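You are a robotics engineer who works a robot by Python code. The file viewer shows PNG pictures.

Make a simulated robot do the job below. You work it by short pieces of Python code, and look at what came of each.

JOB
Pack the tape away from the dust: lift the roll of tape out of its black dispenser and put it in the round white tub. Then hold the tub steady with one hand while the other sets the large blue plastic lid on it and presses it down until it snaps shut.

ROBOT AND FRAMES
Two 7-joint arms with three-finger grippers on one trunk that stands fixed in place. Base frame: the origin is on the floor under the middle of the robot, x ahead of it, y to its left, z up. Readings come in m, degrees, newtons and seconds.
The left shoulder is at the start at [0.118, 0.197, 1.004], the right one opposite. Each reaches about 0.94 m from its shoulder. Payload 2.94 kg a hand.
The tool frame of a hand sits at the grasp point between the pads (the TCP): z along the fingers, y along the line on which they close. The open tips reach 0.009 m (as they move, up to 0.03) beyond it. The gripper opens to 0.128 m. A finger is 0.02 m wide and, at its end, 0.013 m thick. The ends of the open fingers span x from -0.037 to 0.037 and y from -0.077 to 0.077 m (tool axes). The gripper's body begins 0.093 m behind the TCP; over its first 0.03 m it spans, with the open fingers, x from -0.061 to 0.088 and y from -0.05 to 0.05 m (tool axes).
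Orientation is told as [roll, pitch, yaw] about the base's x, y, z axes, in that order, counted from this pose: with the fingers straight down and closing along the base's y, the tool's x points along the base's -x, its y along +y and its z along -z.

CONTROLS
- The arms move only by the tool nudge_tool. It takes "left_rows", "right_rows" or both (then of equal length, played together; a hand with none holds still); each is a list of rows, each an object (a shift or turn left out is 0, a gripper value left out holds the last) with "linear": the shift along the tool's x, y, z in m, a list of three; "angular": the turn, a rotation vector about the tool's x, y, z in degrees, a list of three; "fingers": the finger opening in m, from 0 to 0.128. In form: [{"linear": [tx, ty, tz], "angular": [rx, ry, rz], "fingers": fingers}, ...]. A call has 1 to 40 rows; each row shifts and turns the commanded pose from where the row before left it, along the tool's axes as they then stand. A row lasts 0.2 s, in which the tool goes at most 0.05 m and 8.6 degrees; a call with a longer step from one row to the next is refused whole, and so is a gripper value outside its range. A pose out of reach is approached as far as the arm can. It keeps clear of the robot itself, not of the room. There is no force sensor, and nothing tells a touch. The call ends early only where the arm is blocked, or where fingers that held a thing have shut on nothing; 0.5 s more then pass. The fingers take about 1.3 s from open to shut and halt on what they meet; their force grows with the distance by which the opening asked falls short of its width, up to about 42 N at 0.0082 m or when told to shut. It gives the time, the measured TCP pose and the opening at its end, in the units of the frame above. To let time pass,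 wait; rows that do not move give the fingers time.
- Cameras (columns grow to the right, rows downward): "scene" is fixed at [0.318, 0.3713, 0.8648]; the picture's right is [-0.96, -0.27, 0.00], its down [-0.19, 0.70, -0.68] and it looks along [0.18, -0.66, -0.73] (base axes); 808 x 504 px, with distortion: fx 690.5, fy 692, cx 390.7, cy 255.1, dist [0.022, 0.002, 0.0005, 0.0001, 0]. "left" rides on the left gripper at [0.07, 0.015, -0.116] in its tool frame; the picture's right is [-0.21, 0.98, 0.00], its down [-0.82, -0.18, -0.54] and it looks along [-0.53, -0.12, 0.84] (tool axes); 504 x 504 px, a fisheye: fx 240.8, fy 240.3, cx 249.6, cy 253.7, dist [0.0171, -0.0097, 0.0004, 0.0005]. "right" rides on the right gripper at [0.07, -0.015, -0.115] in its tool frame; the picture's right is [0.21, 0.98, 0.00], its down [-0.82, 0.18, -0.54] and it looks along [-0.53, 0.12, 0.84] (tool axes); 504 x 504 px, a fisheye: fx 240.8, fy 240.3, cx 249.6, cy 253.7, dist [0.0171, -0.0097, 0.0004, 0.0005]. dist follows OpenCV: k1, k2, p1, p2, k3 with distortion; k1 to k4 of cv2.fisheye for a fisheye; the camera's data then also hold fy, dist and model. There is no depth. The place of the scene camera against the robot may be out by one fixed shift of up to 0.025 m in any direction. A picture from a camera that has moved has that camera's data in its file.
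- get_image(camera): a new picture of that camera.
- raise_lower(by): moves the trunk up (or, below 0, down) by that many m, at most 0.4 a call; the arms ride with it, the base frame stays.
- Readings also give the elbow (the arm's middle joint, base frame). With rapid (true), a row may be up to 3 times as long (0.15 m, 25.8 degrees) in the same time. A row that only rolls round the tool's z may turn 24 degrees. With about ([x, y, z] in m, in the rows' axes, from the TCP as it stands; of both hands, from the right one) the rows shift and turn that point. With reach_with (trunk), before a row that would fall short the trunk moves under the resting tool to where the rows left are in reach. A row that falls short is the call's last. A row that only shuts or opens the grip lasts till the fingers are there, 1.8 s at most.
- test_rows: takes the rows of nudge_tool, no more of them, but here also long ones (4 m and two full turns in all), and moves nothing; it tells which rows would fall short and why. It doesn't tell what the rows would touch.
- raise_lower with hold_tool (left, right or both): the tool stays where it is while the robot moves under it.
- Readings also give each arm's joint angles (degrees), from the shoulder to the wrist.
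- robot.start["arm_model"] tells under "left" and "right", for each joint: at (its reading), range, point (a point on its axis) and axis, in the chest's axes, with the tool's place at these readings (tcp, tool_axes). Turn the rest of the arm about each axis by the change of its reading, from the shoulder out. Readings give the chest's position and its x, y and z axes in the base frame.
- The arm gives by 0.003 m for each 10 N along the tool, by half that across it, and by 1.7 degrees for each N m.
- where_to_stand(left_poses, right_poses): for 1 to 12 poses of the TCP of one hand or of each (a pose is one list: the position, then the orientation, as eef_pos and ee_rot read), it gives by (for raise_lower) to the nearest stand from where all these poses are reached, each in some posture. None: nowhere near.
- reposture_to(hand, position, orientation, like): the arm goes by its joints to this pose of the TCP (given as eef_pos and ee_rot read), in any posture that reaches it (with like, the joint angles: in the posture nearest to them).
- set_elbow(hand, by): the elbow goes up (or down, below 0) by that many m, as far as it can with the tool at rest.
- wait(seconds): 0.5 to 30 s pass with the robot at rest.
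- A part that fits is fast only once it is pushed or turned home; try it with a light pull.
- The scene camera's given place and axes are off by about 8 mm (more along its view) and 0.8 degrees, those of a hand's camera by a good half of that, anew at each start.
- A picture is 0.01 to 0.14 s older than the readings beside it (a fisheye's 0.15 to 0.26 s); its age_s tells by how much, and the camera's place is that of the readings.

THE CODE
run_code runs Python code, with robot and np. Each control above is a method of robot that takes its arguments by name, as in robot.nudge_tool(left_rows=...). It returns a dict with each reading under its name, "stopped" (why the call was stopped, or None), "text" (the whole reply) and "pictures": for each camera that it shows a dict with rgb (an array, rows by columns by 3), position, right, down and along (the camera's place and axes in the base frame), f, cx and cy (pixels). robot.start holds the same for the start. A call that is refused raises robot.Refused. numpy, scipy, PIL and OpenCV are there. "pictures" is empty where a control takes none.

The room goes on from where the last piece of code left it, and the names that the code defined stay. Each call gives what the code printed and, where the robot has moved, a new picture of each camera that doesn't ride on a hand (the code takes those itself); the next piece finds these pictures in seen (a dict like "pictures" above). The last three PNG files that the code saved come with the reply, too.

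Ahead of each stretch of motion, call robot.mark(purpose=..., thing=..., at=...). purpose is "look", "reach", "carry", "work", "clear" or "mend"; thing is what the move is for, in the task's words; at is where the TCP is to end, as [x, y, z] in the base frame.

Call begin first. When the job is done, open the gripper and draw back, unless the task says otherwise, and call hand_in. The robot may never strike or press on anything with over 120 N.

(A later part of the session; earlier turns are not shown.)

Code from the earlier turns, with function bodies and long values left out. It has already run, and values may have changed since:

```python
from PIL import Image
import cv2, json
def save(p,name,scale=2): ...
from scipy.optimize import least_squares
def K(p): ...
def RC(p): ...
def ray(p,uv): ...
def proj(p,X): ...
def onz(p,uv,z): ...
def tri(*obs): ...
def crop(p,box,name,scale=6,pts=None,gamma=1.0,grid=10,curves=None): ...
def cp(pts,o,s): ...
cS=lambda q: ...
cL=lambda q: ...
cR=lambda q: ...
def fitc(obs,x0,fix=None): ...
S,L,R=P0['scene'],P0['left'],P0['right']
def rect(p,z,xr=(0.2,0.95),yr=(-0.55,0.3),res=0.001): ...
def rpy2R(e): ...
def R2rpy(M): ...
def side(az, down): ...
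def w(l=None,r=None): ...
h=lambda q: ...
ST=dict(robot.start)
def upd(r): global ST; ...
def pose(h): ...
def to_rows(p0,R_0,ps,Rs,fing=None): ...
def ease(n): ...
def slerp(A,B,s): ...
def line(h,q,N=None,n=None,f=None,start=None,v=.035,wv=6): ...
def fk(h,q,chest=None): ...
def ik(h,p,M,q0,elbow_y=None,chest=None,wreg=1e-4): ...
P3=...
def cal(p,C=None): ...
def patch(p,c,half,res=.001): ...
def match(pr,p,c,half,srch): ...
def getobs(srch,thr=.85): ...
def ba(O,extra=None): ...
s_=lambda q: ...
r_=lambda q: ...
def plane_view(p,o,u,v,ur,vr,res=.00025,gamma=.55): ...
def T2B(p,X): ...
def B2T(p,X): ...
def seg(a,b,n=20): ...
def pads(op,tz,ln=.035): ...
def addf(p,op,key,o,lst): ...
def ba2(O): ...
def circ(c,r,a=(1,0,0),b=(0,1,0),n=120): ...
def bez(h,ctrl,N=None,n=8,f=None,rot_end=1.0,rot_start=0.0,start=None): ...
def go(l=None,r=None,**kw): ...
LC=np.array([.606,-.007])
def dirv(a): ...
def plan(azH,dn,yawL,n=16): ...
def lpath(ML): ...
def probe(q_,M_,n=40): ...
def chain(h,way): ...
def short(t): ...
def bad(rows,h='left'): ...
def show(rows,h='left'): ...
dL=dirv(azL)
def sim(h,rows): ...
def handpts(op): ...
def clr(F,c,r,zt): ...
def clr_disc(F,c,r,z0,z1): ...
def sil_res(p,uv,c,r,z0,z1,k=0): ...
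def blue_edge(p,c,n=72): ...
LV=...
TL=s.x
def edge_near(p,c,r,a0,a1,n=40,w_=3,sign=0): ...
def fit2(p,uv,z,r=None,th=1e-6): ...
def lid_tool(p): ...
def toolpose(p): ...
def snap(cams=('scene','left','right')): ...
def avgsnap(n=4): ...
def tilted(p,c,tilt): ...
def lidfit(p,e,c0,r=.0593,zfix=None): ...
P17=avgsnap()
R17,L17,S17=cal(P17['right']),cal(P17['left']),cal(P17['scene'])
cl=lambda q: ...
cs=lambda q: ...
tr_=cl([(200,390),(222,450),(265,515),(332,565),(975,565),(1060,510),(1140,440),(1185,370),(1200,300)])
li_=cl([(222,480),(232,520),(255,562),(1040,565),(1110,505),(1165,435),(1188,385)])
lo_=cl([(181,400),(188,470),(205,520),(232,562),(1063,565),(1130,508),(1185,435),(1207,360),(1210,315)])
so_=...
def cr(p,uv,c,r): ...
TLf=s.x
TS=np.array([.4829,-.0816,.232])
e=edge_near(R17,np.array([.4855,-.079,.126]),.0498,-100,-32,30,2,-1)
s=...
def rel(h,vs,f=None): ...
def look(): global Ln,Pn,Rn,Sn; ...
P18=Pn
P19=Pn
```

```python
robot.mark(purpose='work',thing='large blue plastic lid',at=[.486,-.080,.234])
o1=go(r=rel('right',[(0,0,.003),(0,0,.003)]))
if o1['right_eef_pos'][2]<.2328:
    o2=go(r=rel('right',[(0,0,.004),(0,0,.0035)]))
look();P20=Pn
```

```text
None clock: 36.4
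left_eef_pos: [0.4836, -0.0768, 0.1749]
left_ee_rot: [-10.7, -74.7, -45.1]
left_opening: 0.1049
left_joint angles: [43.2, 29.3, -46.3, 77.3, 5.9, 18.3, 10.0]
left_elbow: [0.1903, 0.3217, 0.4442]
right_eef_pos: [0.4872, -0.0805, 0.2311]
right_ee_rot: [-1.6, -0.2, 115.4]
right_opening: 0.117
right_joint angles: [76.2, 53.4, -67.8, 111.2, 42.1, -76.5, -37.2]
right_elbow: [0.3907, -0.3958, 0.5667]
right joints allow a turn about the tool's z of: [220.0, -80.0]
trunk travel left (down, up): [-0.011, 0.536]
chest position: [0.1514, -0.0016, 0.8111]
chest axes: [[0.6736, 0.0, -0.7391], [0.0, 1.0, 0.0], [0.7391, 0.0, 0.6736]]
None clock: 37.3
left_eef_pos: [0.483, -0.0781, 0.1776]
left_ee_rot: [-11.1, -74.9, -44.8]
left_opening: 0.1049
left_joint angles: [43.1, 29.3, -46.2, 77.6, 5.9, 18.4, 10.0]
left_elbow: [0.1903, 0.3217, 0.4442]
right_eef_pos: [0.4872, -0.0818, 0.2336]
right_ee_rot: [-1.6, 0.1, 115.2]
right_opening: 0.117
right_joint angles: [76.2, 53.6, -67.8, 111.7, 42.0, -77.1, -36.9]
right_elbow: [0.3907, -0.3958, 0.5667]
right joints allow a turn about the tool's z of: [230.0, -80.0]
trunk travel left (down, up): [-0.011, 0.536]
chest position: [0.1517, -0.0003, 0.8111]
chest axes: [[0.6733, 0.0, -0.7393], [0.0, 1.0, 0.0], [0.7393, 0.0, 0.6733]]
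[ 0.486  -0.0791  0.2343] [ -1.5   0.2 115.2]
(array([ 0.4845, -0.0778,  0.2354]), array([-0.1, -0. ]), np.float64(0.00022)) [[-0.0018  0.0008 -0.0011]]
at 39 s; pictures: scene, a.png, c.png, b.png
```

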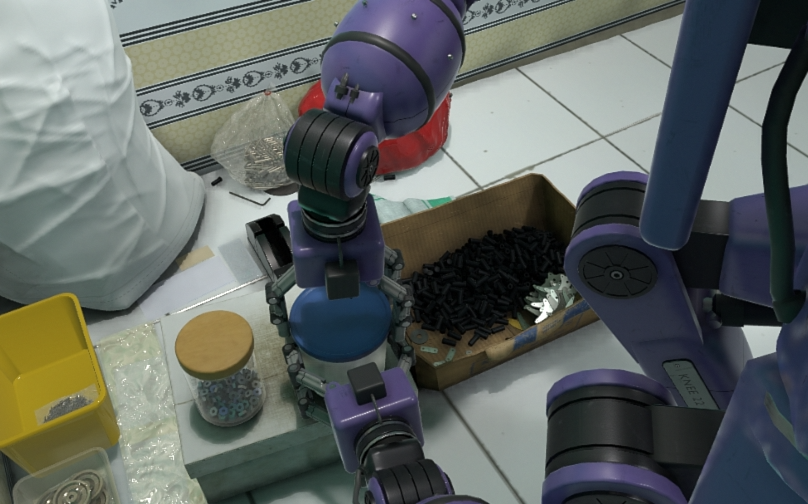

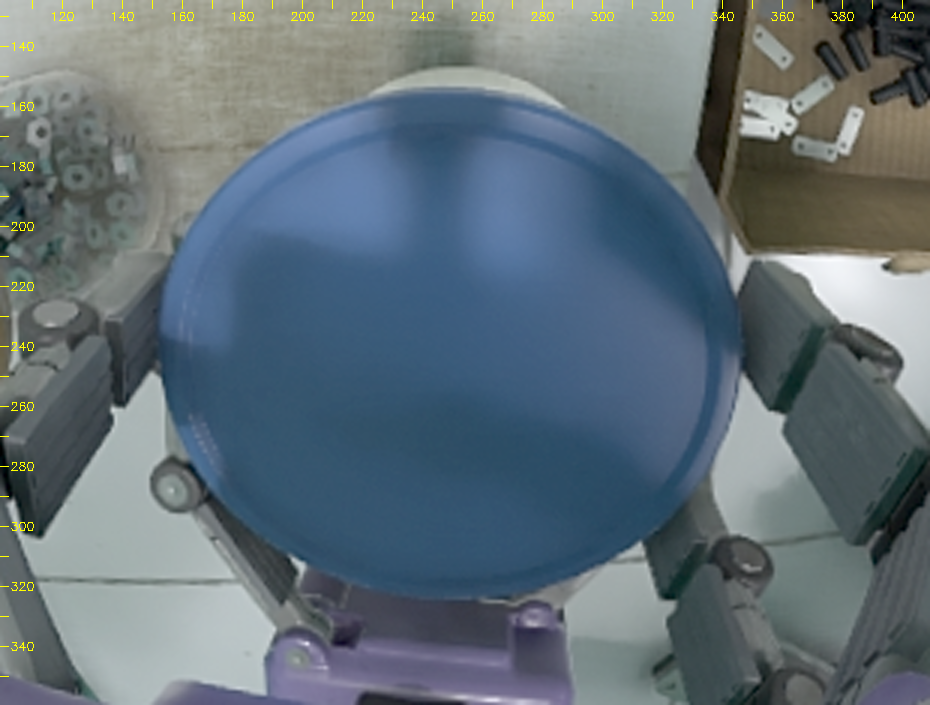

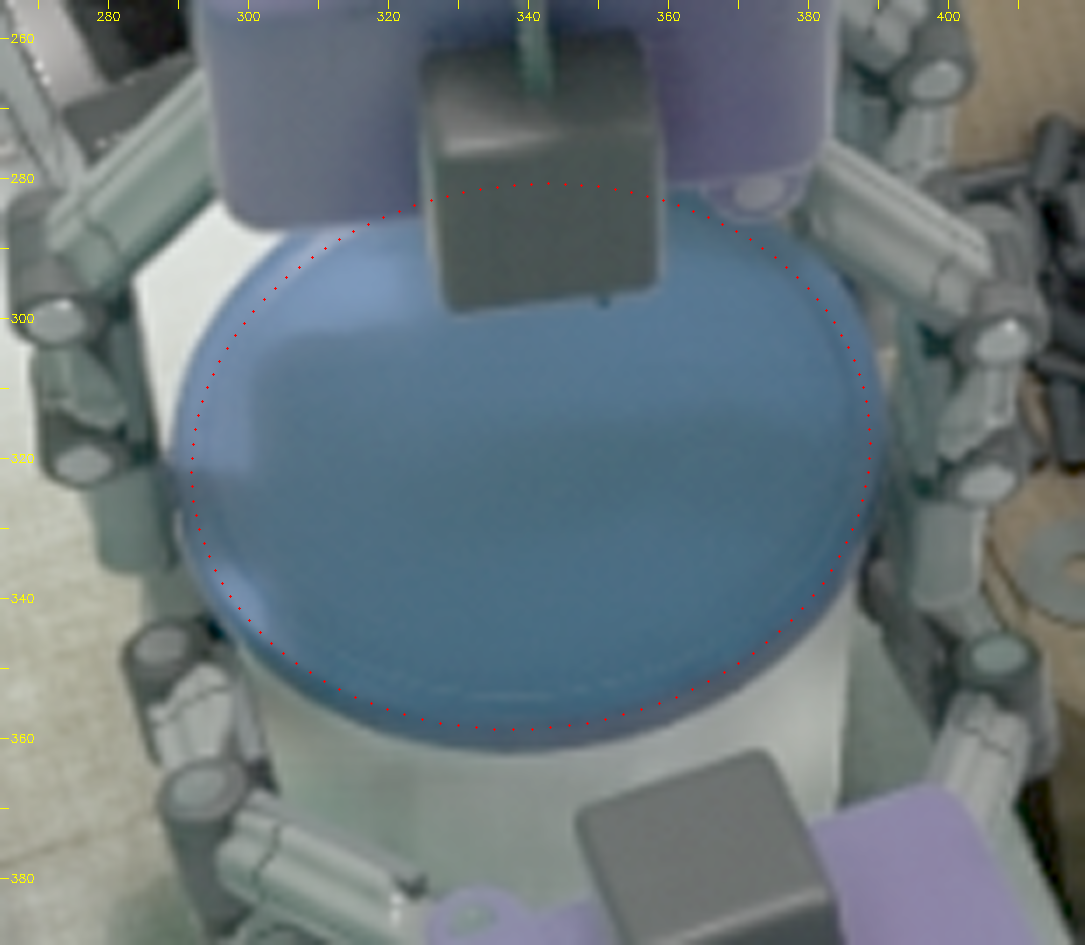

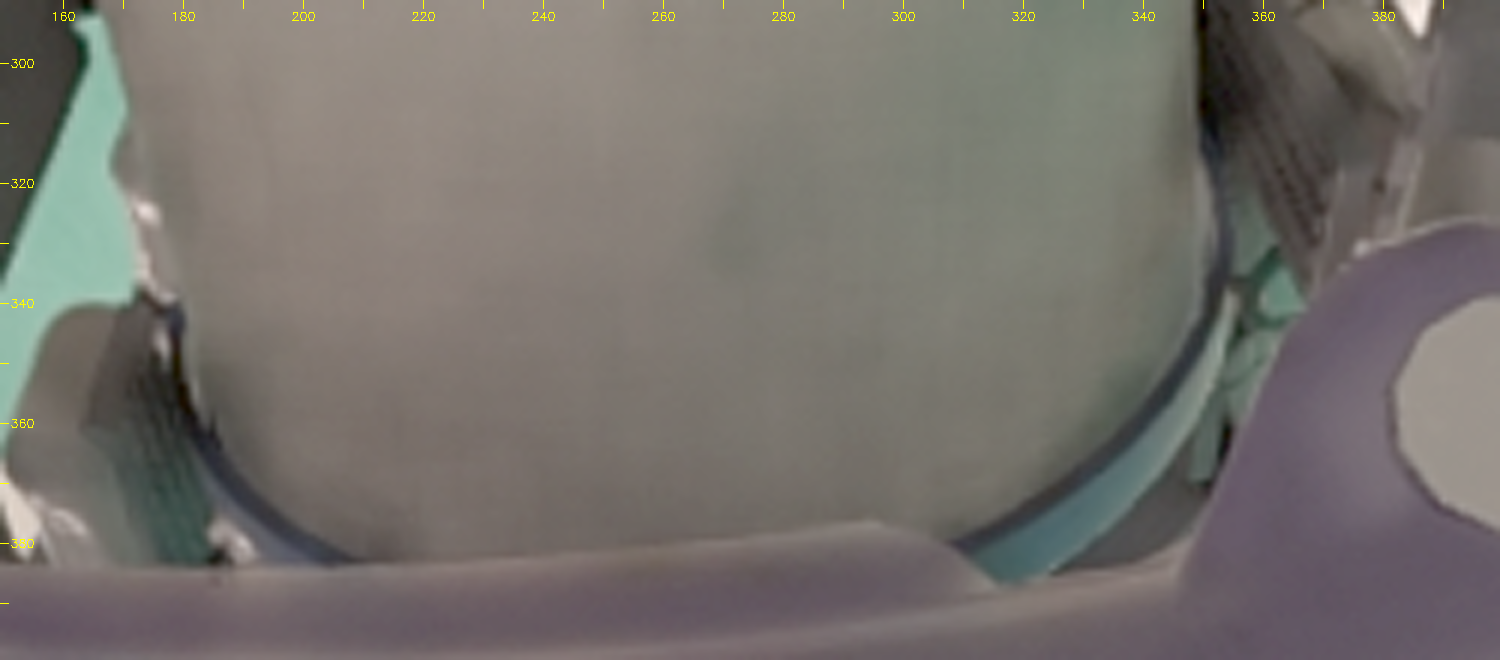

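```python
def shift(a,b,box):
    x0,y0,x1,y1=box;A=cv2.cvtColor(a['rgb'],cv2.COLOR_RGB2GRAY).astype(np.float32)[y0:y1,x0:x1];B=cv2.cvtColor(b['rgb'],cv2.COLOR_RGB2GRAY).astype(np.float32)[y0:y1,x0:x1]
    return cv2.findTransformECC(A,B,np.eye(2,3,dtype=np.float32),cv2.MOTION_TRANSLATION)[1][:,2].round(2)
for n_,P_ in [('set on',P18),('pressed',P19),('pulled',P20)]:
    print(n_,'slab in left cam',shift(P17['left'],P_['left'],(70,40,400,135)),'left hand in scene',shift(P17['scene'],P_['scene'],(335,375,415,440)),'lid in left cam vs pressed',shift(P19['left'],P_['left'],(315,345,348,378)))
Image.fromarray(np.vstack([cv2.resize(P_['left']['rgb'][110:210,120:420],None,fx=4,fy=4,interpolation=cv2.INTER_CUBIC) for P_ in (P17,P19,P20)])).save('a.png')
```

```text
set on slab in left cam [ 0.32 -0.49] left hand in scene [-0.09 -0.07] lid in left cam vs pressed [-0.11  5.13]
pressed slab in left cam [-0.64  1.14] left hand in scene [-0.2   1.59] lid in left cam vs pressed [ 0. -0.]
pulled slab in left cam [ 2.06 -5.  ] left hand in scene [ 0.21 -0.45] lid in left cam vs pressed [0.35 0.1 ]
at 39 s; pictures: a.png
```

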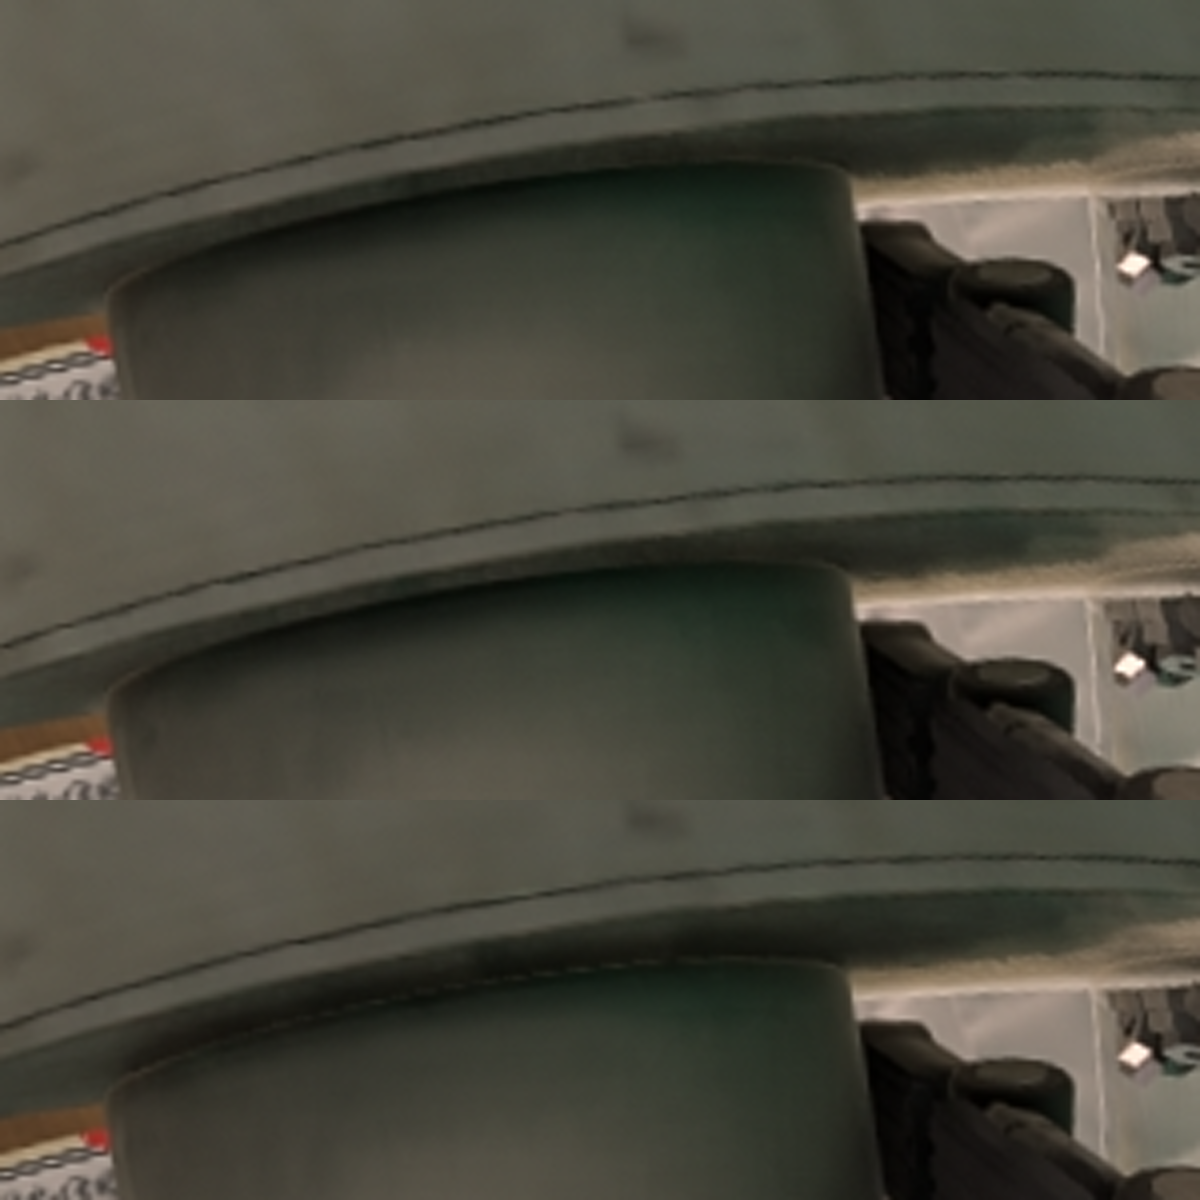

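```python
Mr=pose('right')[1];Ml=pose('left')[1]
rv=[(0,0,-.0035),(0,0,0),(0,0,0),(0,0,.012),(0,0,.022),(.003,-.012,.026)]
rr=rel('right',rv);rr[2]={'fingers':.128}
rv2=[(0,0,0),(.005,-.02,.012),(.006,-.03,.008),(.006,-.032,.004),(.005,-.026,0),(.003,-.014,0)]
lv2=[(0,0,0)]+[tuple(-dL*a+[0,0,b]) for a,b in [(.014,.002),(.026,.006),(.032,.012),(.028,.012),(.016,.008)]]
rr2=rel('right',rv2);lr2=rel('left',lv2);lr2[0]={'fingers':.124};rr2[0]={};lr2[3]['fingers']=.128
# let go with both hands, right first, and leave together
rows_r=rr[:3]+[{}]+rr[3:]+rr2[1:]
lv3=[tuple(-dL*a+[0,0,b]) for a,b in [(.006,0),(.014,.002),(.02,.004),(.022,.008),(.02,.009),(.016,.008),(.012,.006),(.006,.003)]]
rows_l=[{},{},{},{'fingers':.124}]+rel('left',lv3);rows_l[8]['fingers']=.128
robot.mark(purpose='clear',thing='round white tub with the blue lid',at=(pose('right')[0]+np.sum(rv,0)+np.sum(rv2,0)).tolist())
go(l=rows_l,r=rows_r)
PF=avgsnap(3);save(PF['left'],'left.png');save(PF['right'],'right.png');crop(PF['scene'],(150,190,440,440),'c.png',4,gamma=.7)
```

```text
None clock: 43.2
left_eef_pos: [0.4176, 0.0171, 0.2168]
left_ee_rot: [-10.6, -74.7, -45.3]
left_opening: 0.1282
left_joint angles: [29.7, 42.4, -42.3, 93.8, 6.5, 20.1, 9.8]
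left_elbow: [0.1319, 0.4098, 0.4965]
right_eef_pos: [0.5148, -0.2148, 0.3155]
right_ee_rot: [-1.4, 0.0, 115.4]
right_opening: 0.1278
right_joint angles: [73.6, 77.1, -58.6, 121.2, 56.6, -70.8, -48.2]
right_elbow: [0.3603, -0.4934, 0.6728]
left joints allow a turn about the tool's z of: [240.0, -190.0]
right joints allow a turn about the tool's z of: [280.0, -130.0]
trunk travel left (down, up): [-0.011, 0.536]
chest position: [0.1517, -0.0003, 0.8111]
chest axes: [[0.6733, 0.0, -0.7393], [0.0, 1.0, 0.0], [0.7393, 0.0, 0.6733]]
at 45 s; pictures: scene, left.png, right.png, c.png
```

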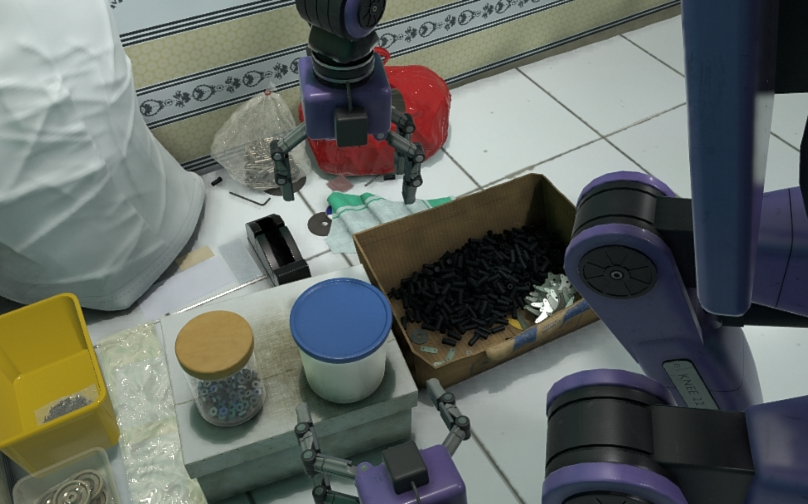

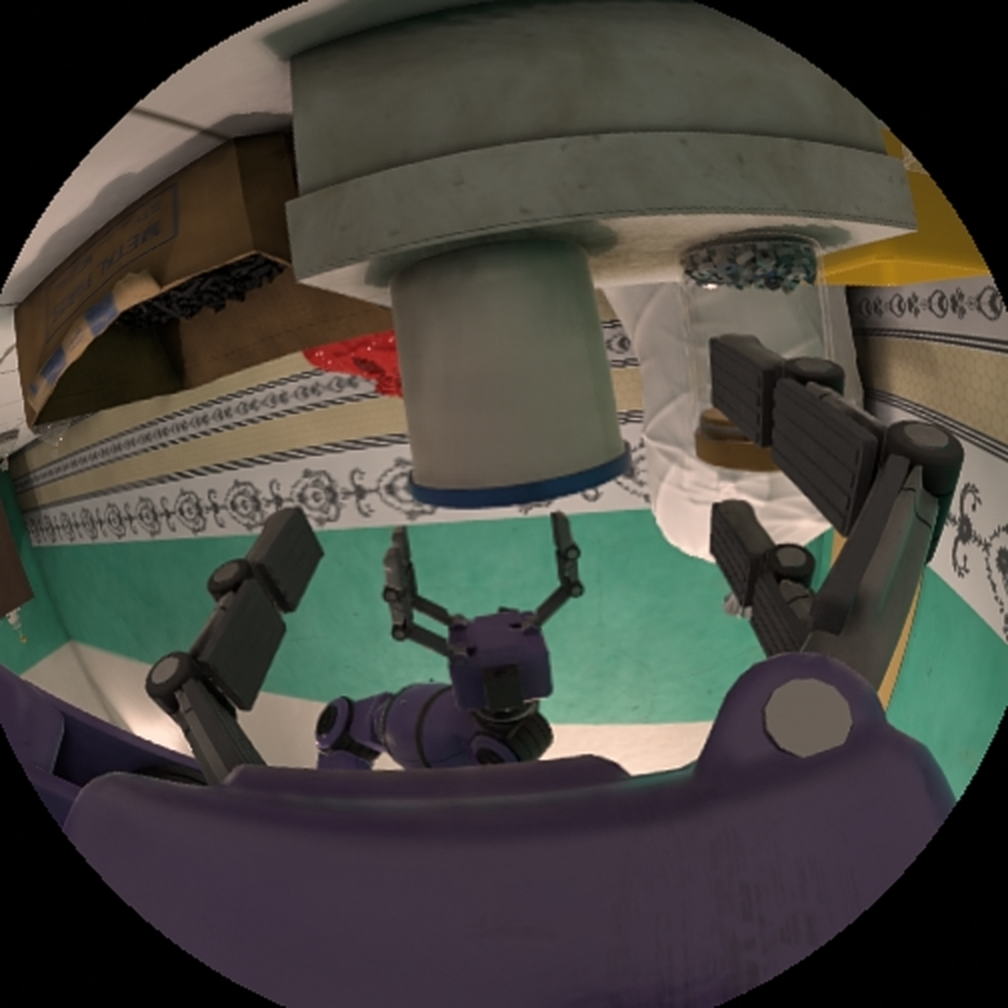

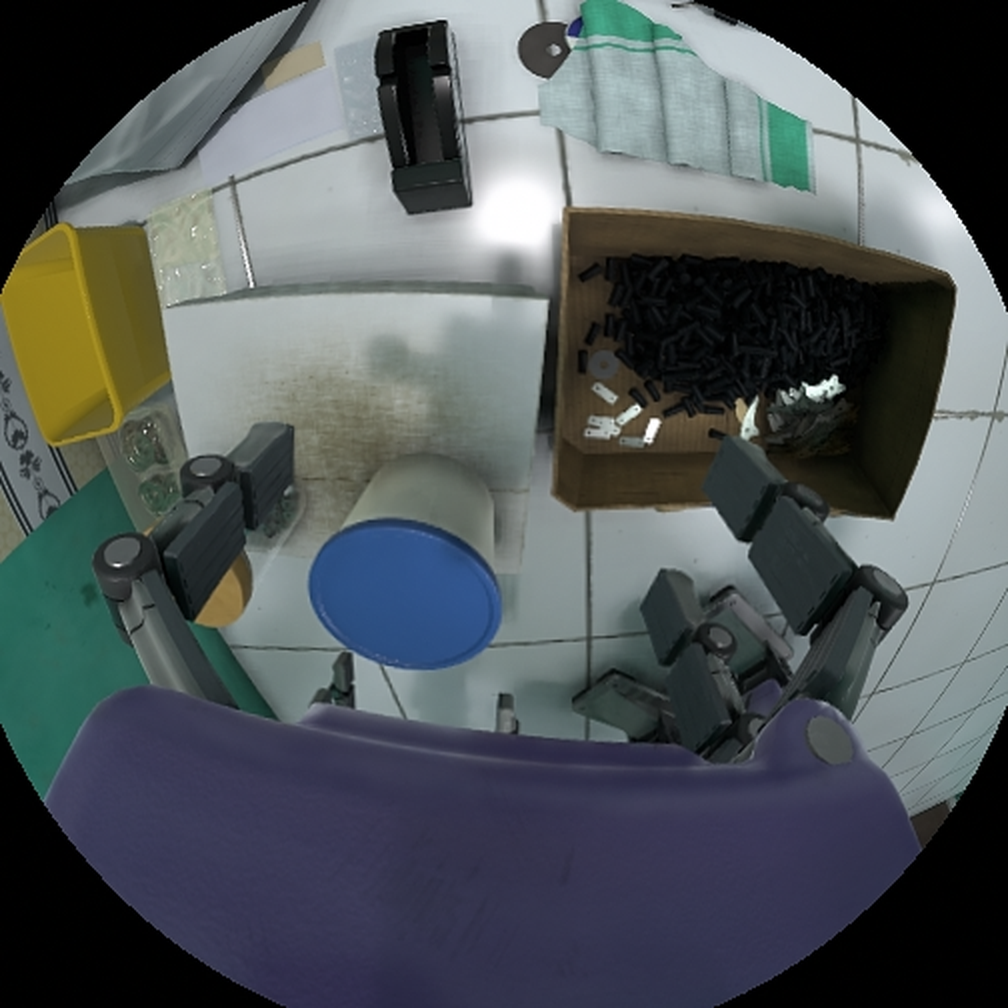

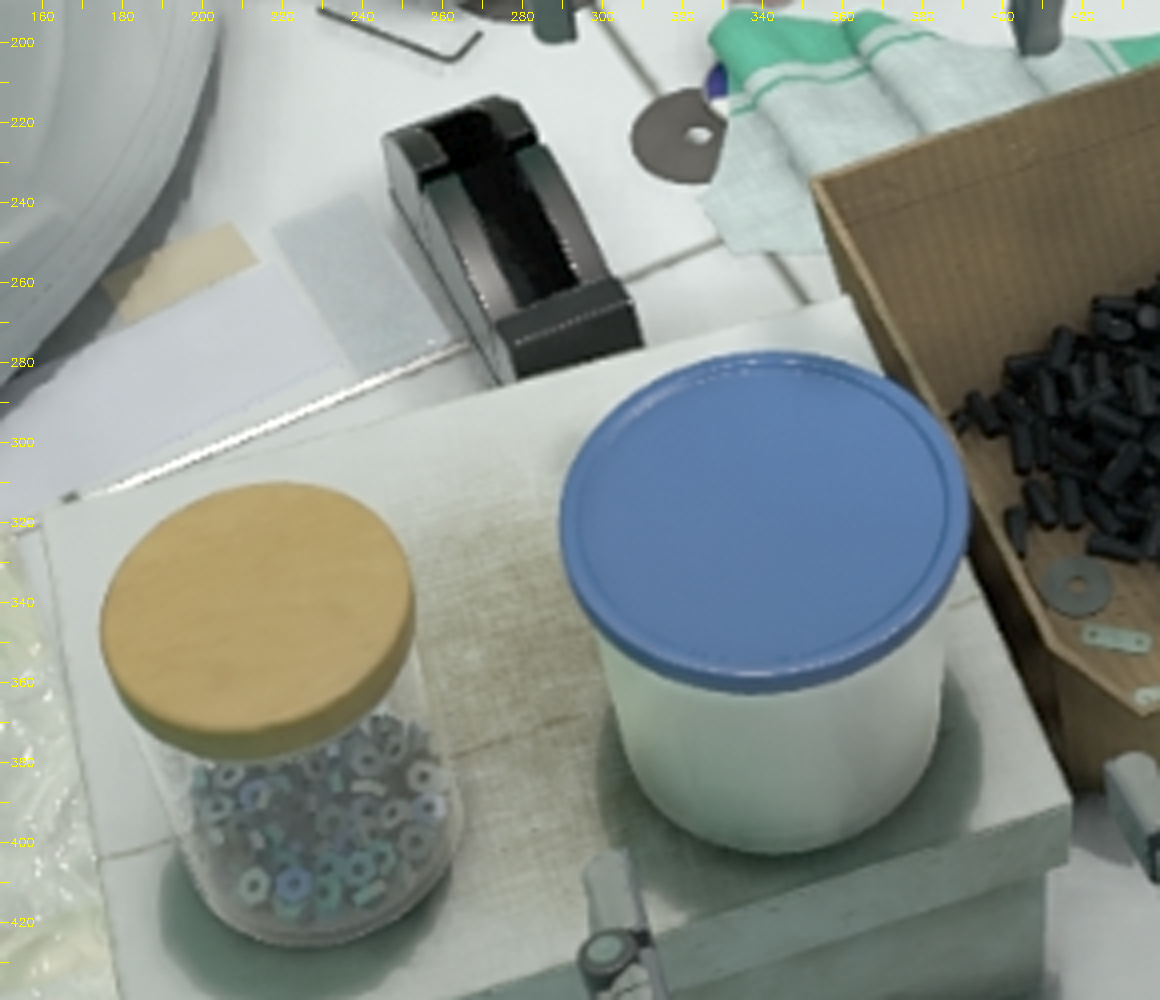

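Request:
hand_in()

```text
Handed in.
```

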